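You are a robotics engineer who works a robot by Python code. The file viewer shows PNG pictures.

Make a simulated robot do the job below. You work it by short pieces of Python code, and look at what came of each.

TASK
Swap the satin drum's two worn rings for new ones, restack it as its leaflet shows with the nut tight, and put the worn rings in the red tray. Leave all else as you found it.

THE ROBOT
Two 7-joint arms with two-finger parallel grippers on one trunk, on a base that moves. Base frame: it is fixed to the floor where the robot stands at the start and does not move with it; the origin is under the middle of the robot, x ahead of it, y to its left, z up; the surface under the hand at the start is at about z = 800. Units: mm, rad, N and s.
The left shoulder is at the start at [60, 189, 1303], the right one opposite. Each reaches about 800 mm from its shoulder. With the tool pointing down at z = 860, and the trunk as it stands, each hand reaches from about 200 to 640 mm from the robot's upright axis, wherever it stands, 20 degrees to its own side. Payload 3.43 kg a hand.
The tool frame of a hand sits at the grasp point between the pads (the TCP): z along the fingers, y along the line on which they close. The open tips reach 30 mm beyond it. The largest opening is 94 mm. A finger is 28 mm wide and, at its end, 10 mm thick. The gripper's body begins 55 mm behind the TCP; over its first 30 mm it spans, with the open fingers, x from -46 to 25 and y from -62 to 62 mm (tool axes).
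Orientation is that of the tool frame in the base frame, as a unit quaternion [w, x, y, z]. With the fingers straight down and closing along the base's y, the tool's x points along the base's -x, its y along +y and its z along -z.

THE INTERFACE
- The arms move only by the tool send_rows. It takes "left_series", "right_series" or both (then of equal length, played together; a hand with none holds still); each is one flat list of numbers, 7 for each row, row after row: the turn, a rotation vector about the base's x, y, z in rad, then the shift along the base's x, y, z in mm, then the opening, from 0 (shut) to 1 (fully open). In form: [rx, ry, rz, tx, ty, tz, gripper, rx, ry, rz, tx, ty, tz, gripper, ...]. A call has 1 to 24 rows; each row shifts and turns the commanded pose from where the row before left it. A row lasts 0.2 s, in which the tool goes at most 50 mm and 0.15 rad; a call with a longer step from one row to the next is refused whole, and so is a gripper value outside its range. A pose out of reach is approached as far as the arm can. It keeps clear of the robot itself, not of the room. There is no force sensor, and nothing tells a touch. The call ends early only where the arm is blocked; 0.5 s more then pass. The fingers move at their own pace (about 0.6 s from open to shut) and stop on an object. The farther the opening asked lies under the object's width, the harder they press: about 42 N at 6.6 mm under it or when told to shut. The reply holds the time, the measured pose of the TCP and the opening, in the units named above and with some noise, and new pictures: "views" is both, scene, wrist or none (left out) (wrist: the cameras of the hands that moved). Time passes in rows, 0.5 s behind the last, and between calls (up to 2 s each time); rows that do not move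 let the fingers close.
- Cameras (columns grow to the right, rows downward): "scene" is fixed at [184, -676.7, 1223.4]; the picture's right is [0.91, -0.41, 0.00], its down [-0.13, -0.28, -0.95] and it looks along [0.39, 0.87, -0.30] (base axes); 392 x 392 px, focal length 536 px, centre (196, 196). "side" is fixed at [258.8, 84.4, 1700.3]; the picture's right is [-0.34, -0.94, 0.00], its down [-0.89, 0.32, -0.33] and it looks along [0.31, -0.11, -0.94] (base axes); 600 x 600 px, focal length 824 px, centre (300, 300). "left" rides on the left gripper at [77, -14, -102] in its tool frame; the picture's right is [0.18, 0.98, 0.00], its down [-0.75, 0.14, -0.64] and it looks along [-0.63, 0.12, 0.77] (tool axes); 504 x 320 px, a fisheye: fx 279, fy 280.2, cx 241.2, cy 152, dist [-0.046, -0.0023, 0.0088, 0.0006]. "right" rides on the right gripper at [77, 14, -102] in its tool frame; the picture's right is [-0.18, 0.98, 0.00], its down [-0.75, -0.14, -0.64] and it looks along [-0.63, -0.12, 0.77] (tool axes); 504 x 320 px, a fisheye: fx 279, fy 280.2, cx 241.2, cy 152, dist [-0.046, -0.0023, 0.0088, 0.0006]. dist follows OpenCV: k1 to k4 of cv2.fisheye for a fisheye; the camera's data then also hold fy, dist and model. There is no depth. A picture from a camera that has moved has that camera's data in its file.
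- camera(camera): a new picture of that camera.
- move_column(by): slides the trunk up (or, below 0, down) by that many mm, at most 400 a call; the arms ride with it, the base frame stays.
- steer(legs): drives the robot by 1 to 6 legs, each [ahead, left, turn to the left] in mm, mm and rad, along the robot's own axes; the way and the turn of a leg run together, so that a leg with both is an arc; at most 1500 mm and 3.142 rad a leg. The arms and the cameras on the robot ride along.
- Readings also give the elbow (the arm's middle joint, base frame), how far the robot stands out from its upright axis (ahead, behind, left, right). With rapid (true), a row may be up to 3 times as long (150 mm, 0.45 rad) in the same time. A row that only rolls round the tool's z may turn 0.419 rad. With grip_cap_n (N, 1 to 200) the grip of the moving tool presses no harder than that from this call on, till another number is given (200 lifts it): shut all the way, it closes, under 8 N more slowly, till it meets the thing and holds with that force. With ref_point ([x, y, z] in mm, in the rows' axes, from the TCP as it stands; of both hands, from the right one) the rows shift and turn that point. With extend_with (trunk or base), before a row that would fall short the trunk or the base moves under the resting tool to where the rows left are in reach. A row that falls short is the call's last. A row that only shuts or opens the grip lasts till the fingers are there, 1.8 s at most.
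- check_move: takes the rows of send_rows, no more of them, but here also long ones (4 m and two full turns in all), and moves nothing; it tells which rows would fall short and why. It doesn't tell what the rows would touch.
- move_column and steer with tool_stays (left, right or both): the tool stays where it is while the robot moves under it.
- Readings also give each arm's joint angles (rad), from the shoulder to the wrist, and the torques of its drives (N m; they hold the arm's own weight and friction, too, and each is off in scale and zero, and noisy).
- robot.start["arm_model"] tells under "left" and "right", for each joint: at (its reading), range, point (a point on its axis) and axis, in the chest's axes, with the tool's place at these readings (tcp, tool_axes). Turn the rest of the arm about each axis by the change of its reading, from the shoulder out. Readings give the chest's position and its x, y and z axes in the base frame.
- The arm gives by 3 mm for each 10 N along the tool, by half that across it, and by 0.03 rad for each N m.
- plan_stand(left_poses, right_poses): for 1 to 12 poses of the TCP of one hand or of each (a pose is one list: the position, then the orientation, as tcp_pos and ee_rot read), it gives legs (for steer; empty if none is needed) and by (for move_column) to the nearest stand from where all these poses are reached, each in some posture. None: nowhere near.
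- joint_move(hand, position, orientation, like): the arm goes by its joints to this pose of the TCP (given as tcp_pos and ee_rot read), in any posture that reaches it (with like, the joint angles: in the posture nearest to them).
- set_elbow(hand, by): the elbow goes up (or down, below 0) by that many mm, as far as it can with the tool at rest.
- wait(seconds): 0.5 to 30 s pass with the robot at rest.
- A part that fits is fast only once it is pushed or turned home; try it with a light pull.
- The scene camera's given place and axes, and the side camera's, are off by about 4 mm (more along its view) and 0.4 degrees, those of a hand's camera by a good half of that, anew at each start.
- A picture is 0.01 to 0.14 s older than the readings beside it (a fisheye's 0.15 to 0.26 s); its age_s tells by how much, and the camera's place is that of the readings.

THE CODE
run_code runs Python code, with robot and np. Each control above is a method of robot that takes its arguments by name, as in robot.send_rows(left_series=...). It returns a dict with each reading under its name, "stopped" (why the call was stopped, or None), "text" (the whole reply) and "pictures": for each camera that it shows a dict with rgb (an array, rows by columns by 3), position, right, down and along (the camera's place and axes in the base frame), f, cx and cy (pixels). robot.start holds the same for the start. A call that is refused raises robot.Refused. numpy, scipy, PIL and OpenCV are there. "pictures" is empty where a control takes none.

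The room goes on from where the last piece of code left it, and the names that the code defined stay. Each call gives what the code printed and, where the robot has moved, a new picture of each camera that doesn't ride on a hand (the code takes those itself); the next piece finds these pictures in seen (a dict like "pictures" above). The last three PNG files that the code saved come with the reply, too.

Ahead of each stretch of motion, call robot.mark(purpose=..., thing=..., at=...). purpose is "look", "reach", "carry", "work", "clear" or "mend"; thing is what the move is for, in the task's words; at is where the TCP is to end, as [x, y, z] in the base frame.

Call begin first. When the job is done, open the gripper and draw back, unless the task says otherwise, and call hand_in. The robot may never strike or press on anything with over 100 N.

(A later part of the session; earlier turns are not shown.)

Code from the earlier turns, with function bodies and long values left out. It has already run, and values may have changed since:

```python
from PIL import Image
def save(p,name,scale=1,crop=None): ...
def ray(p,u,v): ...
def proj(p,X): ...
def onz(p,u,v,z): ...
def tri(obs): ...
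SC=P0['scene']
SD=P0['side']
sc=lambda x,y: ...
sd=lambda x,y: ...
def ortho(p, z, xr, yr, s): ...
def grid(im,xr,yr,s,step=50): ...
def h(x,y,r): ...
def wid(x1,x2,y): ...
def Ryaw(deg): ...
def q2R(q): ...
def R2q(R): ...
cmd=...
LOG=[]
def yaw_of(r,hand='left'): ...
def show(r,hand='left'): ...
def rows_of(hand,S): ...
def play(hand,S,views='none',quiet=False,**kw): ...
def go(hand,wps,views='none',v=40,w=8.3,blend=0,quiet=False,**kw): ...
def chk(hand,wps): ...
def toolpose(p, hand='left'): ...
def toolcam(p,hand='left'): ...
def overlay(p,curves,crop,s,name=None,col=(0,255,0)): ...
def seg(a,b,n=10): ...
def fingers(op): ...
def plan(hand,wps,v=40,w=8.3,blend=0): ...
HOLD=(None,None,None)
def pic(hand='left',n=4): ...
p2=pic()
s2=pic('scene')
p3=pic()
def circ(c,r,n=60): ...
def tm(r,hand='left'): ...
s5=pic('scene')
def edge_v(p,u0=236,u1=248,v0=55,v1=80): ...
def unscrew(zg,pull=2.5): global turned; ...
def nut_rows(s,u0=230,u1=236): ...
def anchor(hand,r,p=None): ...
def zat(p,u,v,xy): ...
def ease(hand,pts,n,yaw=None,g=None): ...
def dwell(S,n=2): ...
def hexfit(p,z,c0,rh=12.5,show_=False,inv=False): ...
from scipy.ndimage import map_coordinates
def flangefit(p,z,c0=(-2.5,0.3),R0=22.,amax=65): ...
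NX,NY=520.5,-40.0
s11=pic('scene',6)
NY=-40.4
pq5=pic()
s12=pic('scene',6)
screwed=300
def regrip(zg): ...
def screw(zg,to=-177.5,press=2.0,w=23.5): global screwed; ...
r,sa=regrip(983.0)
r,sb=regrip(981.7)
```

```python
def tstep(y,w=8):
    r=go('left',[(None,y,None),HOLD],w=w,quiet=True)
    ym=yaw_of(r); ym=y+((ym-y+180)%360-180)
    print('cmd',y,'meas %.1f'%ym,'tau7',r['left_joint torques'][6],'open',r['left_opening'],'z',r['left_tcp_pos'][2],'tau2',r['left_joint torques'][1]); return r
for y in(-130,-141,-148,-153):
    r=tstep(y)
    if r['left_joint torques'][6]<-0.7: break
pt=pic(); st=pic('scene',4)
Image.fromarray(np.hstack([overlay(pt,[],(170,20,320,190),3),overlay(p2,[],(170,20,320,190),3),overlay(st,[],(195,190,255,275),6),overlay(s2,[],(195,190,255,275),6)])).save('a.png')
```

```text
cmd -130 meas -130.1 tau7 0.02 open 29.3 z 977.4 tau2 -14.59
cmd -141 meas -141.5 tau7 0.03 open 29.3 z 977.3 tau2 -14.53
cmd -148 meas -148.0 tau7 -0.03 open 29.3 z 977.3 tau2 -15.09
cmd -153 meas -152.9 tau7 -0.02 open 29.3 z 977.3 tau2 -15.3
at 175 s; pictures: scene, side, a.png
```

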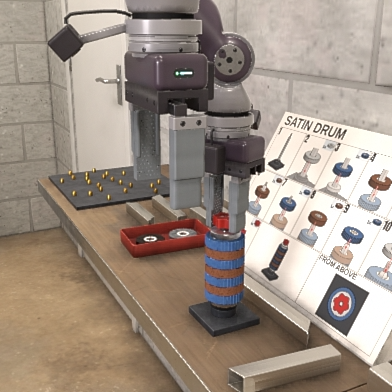

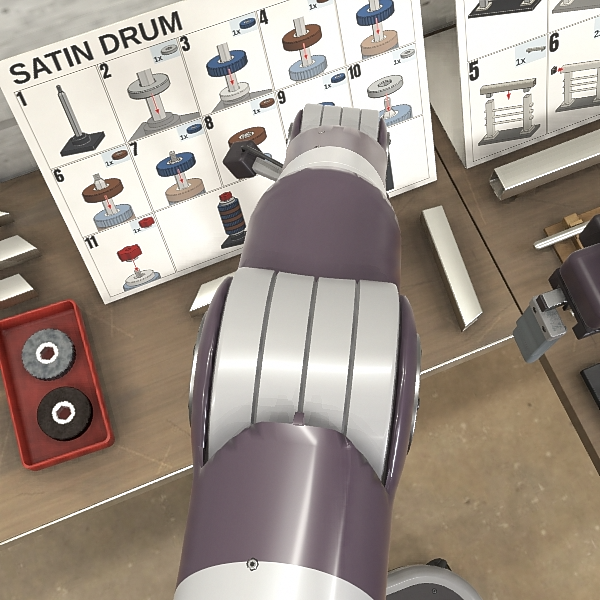

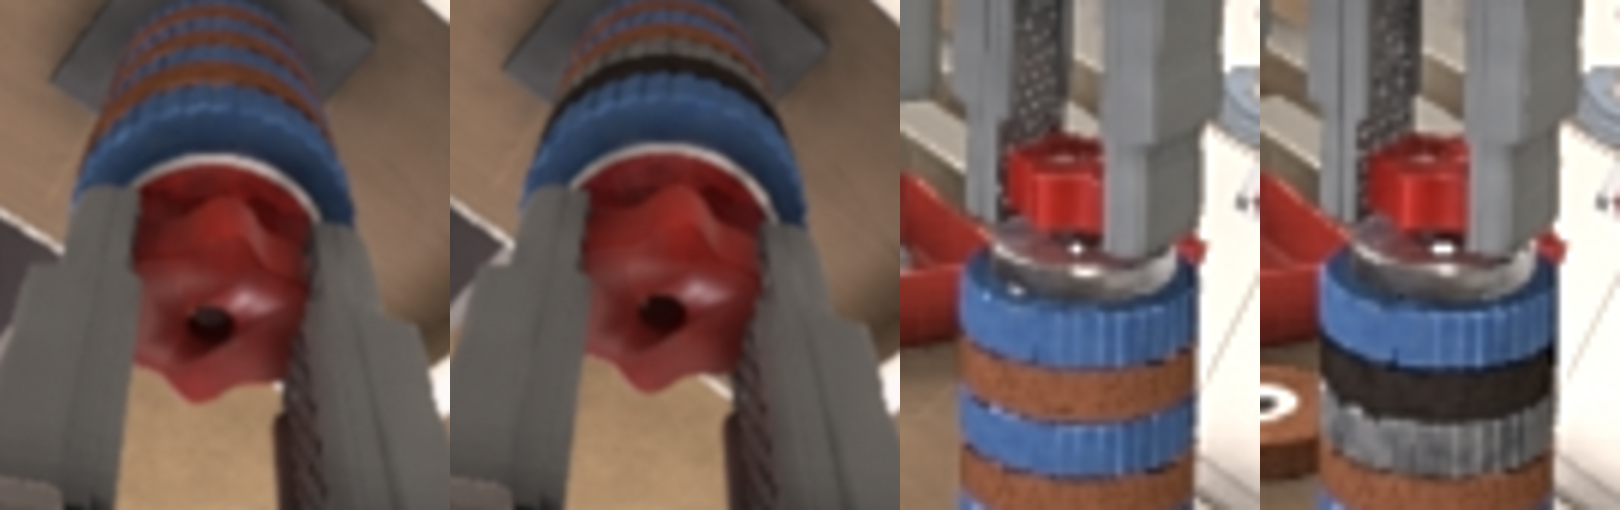

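```python
print(LOG[-1]['left joints allow a turn about the tool\'s z of'])
for y in(-165,-177.5):
    r=tstep(y,w=12.5)
    if r['left_joint torques'][6]<-0.25: break
```

```text
[0.698, -5.061]
cmd -165 meas -165.2 tau7 0.01 open 29.3 z 977.2 tau2 -14.78
cmd -177.5 meas -175.4 tau7 -1.09 open 30.3 z 977.6 tau2 -14.94
at 176 s; pictures: scene, side
```

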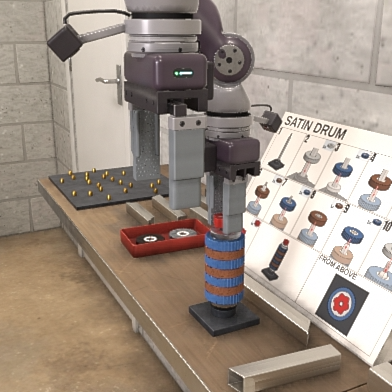

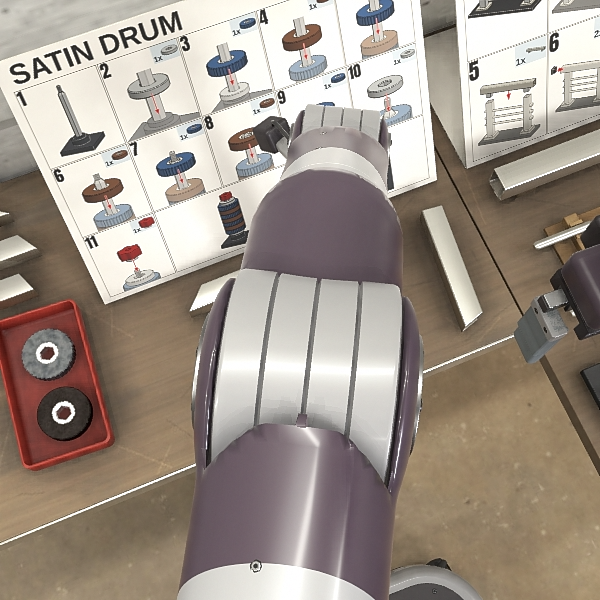

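```python
pu0=pic(n=6); su0=pic('scene',6)
r=tstep(-181.5,w=2)
pu1=pic(n=6); su1=pic('scene',6)
def nutang(p,z=14.):
    tc=toolcam(p); img=p['rgb'].astype(float); red=img[...,0]/(img[...,1]+img[...,2]+10)
    A=np.radians(np.arange(150,211,1.)); Rr=np.arange(12,24,0.1); out=[]
    for a in A:
        X=np.c_[-1.5+Rr*np.cos(a),0.3+Rr*np.sin(a),np.full(len(Rr),z)]; uv=proj(tc,X)-0.5
        I=map_coordinates(red,[uv[:,1],uv[:,0]],order=3); th=(I[:15].mean()+I[-10:].mean())/2; out.append(Rr[np.argmax(I<th)])
    out=np.array(out); w=np.clip(out-(out.max()-2),0,None); return round(float(np.degrees((w*A).sum()/w.sum())),1),out.max().round(1)
print([nutang(p) for p in(p2,p3,pt,pu0,pu1)])
Image.fromarray(np.hstack([overlay(p,[],(195,60,290,170),5) for p in(pt,pu0,pu1)])).save('a.png')
```

```text
cmd -181.5 meas -179.8 tau7 -0.99 open 31.7 z 977.7 tau2 -19.39
[(178.3, np.float64(16.5)), (179.4, np.float64(16.6)), (177.4, np.float64(18.9)), (178.0, np.float64(17.7)), (174.8, np.float64(18.1))]
at 177 s; pictures: scene, side, a.png
```

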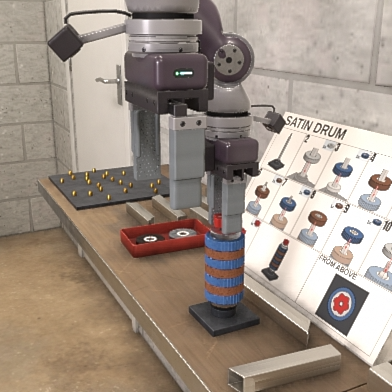

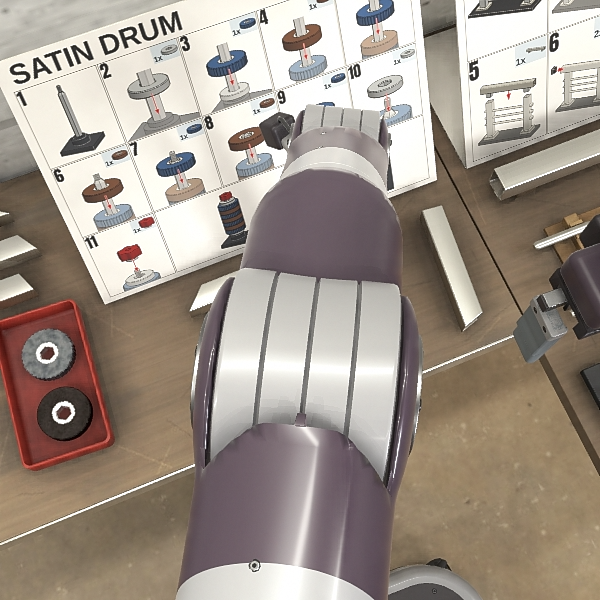

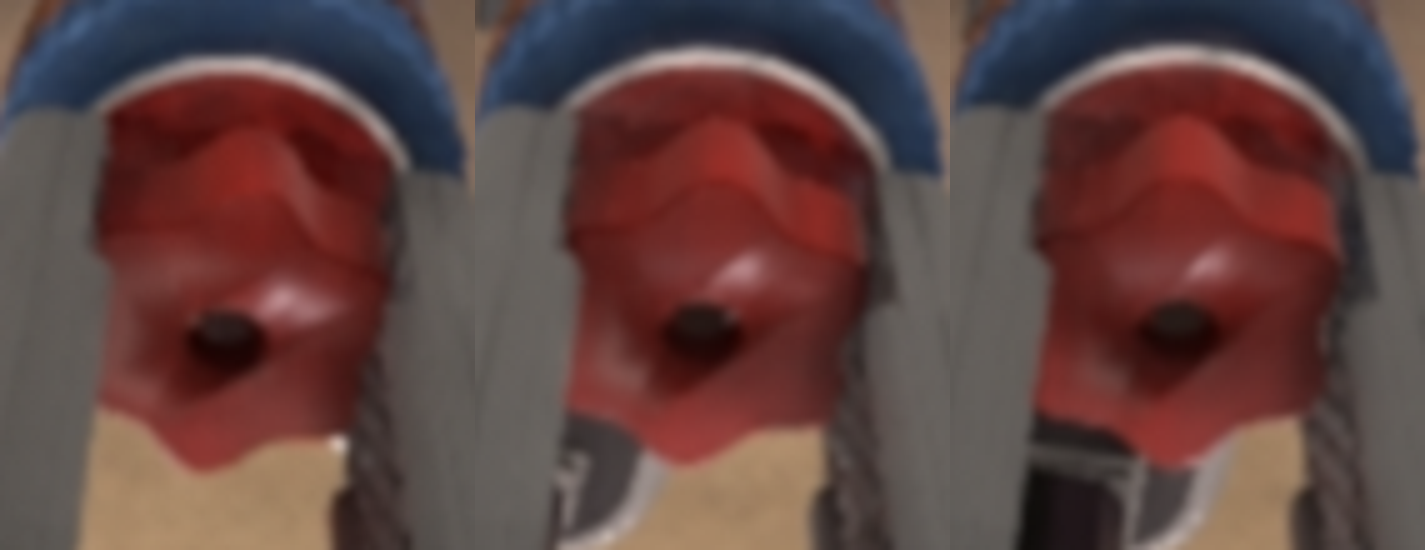

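```python
robot.mark(purpose='clear',thing='nut of the satin drum',at=[400,150,1060])
r=go('left',[(None,None,0.7)],quiet=True)
A=plan('left',[([NX,NY,1012],-175,None,17)])
keep=dict(cmd['left']); cmd['left']=dict(p=A[-1,:3],yaw=-175,g=0.7)
B=ease('left',[[NX,NY,1055],[400,170,1060]],14,yaw=-90,g=1.0); cmd['left']=keep
print(np.abs(np.diff(np.r_[-175,B[:,3]])).max())
r=play('left',np.vstack([A,B]))
sF=pic('scene',8); sdF=pic('side',8)
Image.fromarray(np.hstack([overlay(p,[],(185,205,265,340),7) for p in(SC,sF)])).save('a.png')
xr=(490,556);yr=(-72,-6)
Image.fromarray(np.hstack([grid(ortho(p,965,xr,yr,10),xr,yr,10,10) for p in(SD,sdF)])).save('b.png')
def redc(s):
    a=s['rgb'][205:232,208:243].astype(float); w=np.clip((a[...,0]-np.maximum(a[...,1],a[...,2])-60)/40,0,1); V,U=np.mgrid[205:232,208:243]; return (w*V).sum()/w.sum(),(w*U).sum()/w.sum(),w.sum()
print(redc(SC),redc(sF))
```

```text
7.7642841322859795
t 182.9 left tcp [399.9, 170.0, 1061.2] err [-0.1  0.   1.2] yaw -89.7 (cmd -90.0) tilt [0.24 0.08] open 93.2 stopped None
   q [-0.058, 0.337, 0.686, 1.742, -0.005, 0.372, -1.504] tau [-0.53, -9.7, -8.21, -2.41, 0.0, 0.07, 0.13]
(np.float64(219.7598185063969), np.float64(224.27387682237426), np.float64(336.09999999999997)) (np.float64(220.00127934978929), np.float64(224.64471703792898), np.float64(332.2))
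at 183 s; pictures: scene, side, a.png, b.png
```

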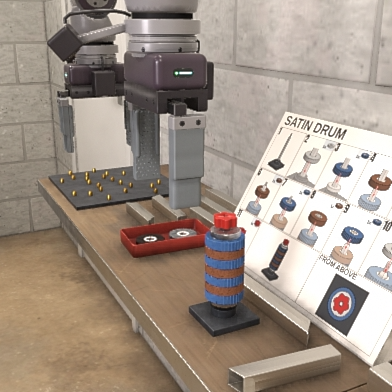

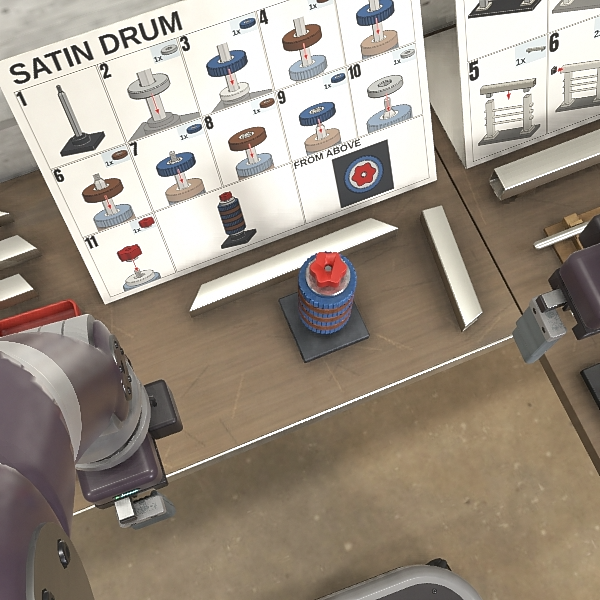

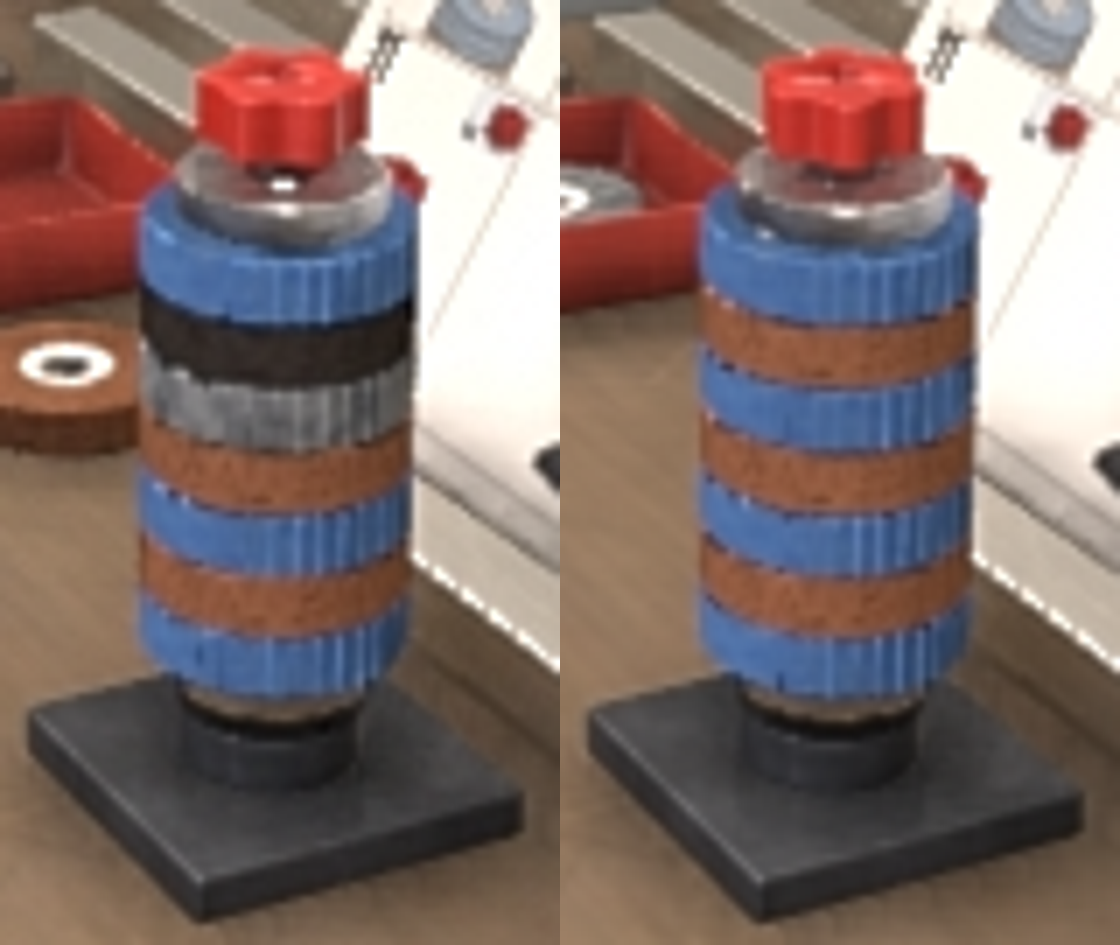

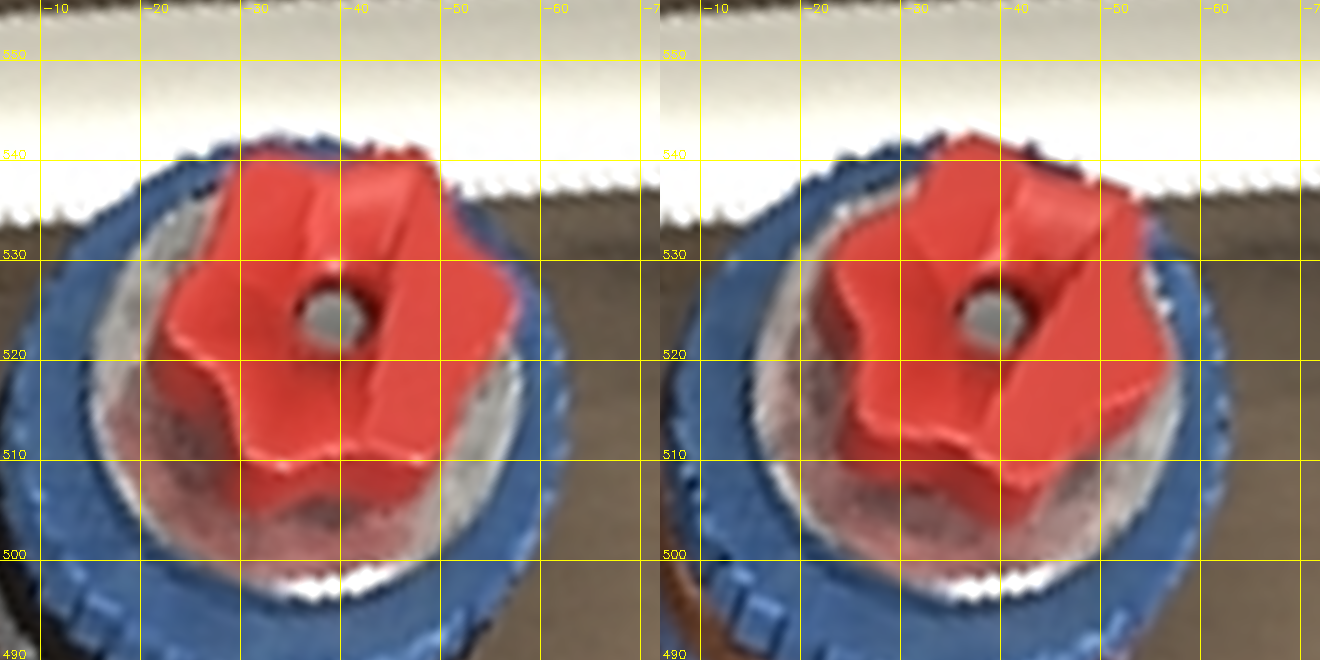

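Request:
hand_in()

```text
Handed in.
```

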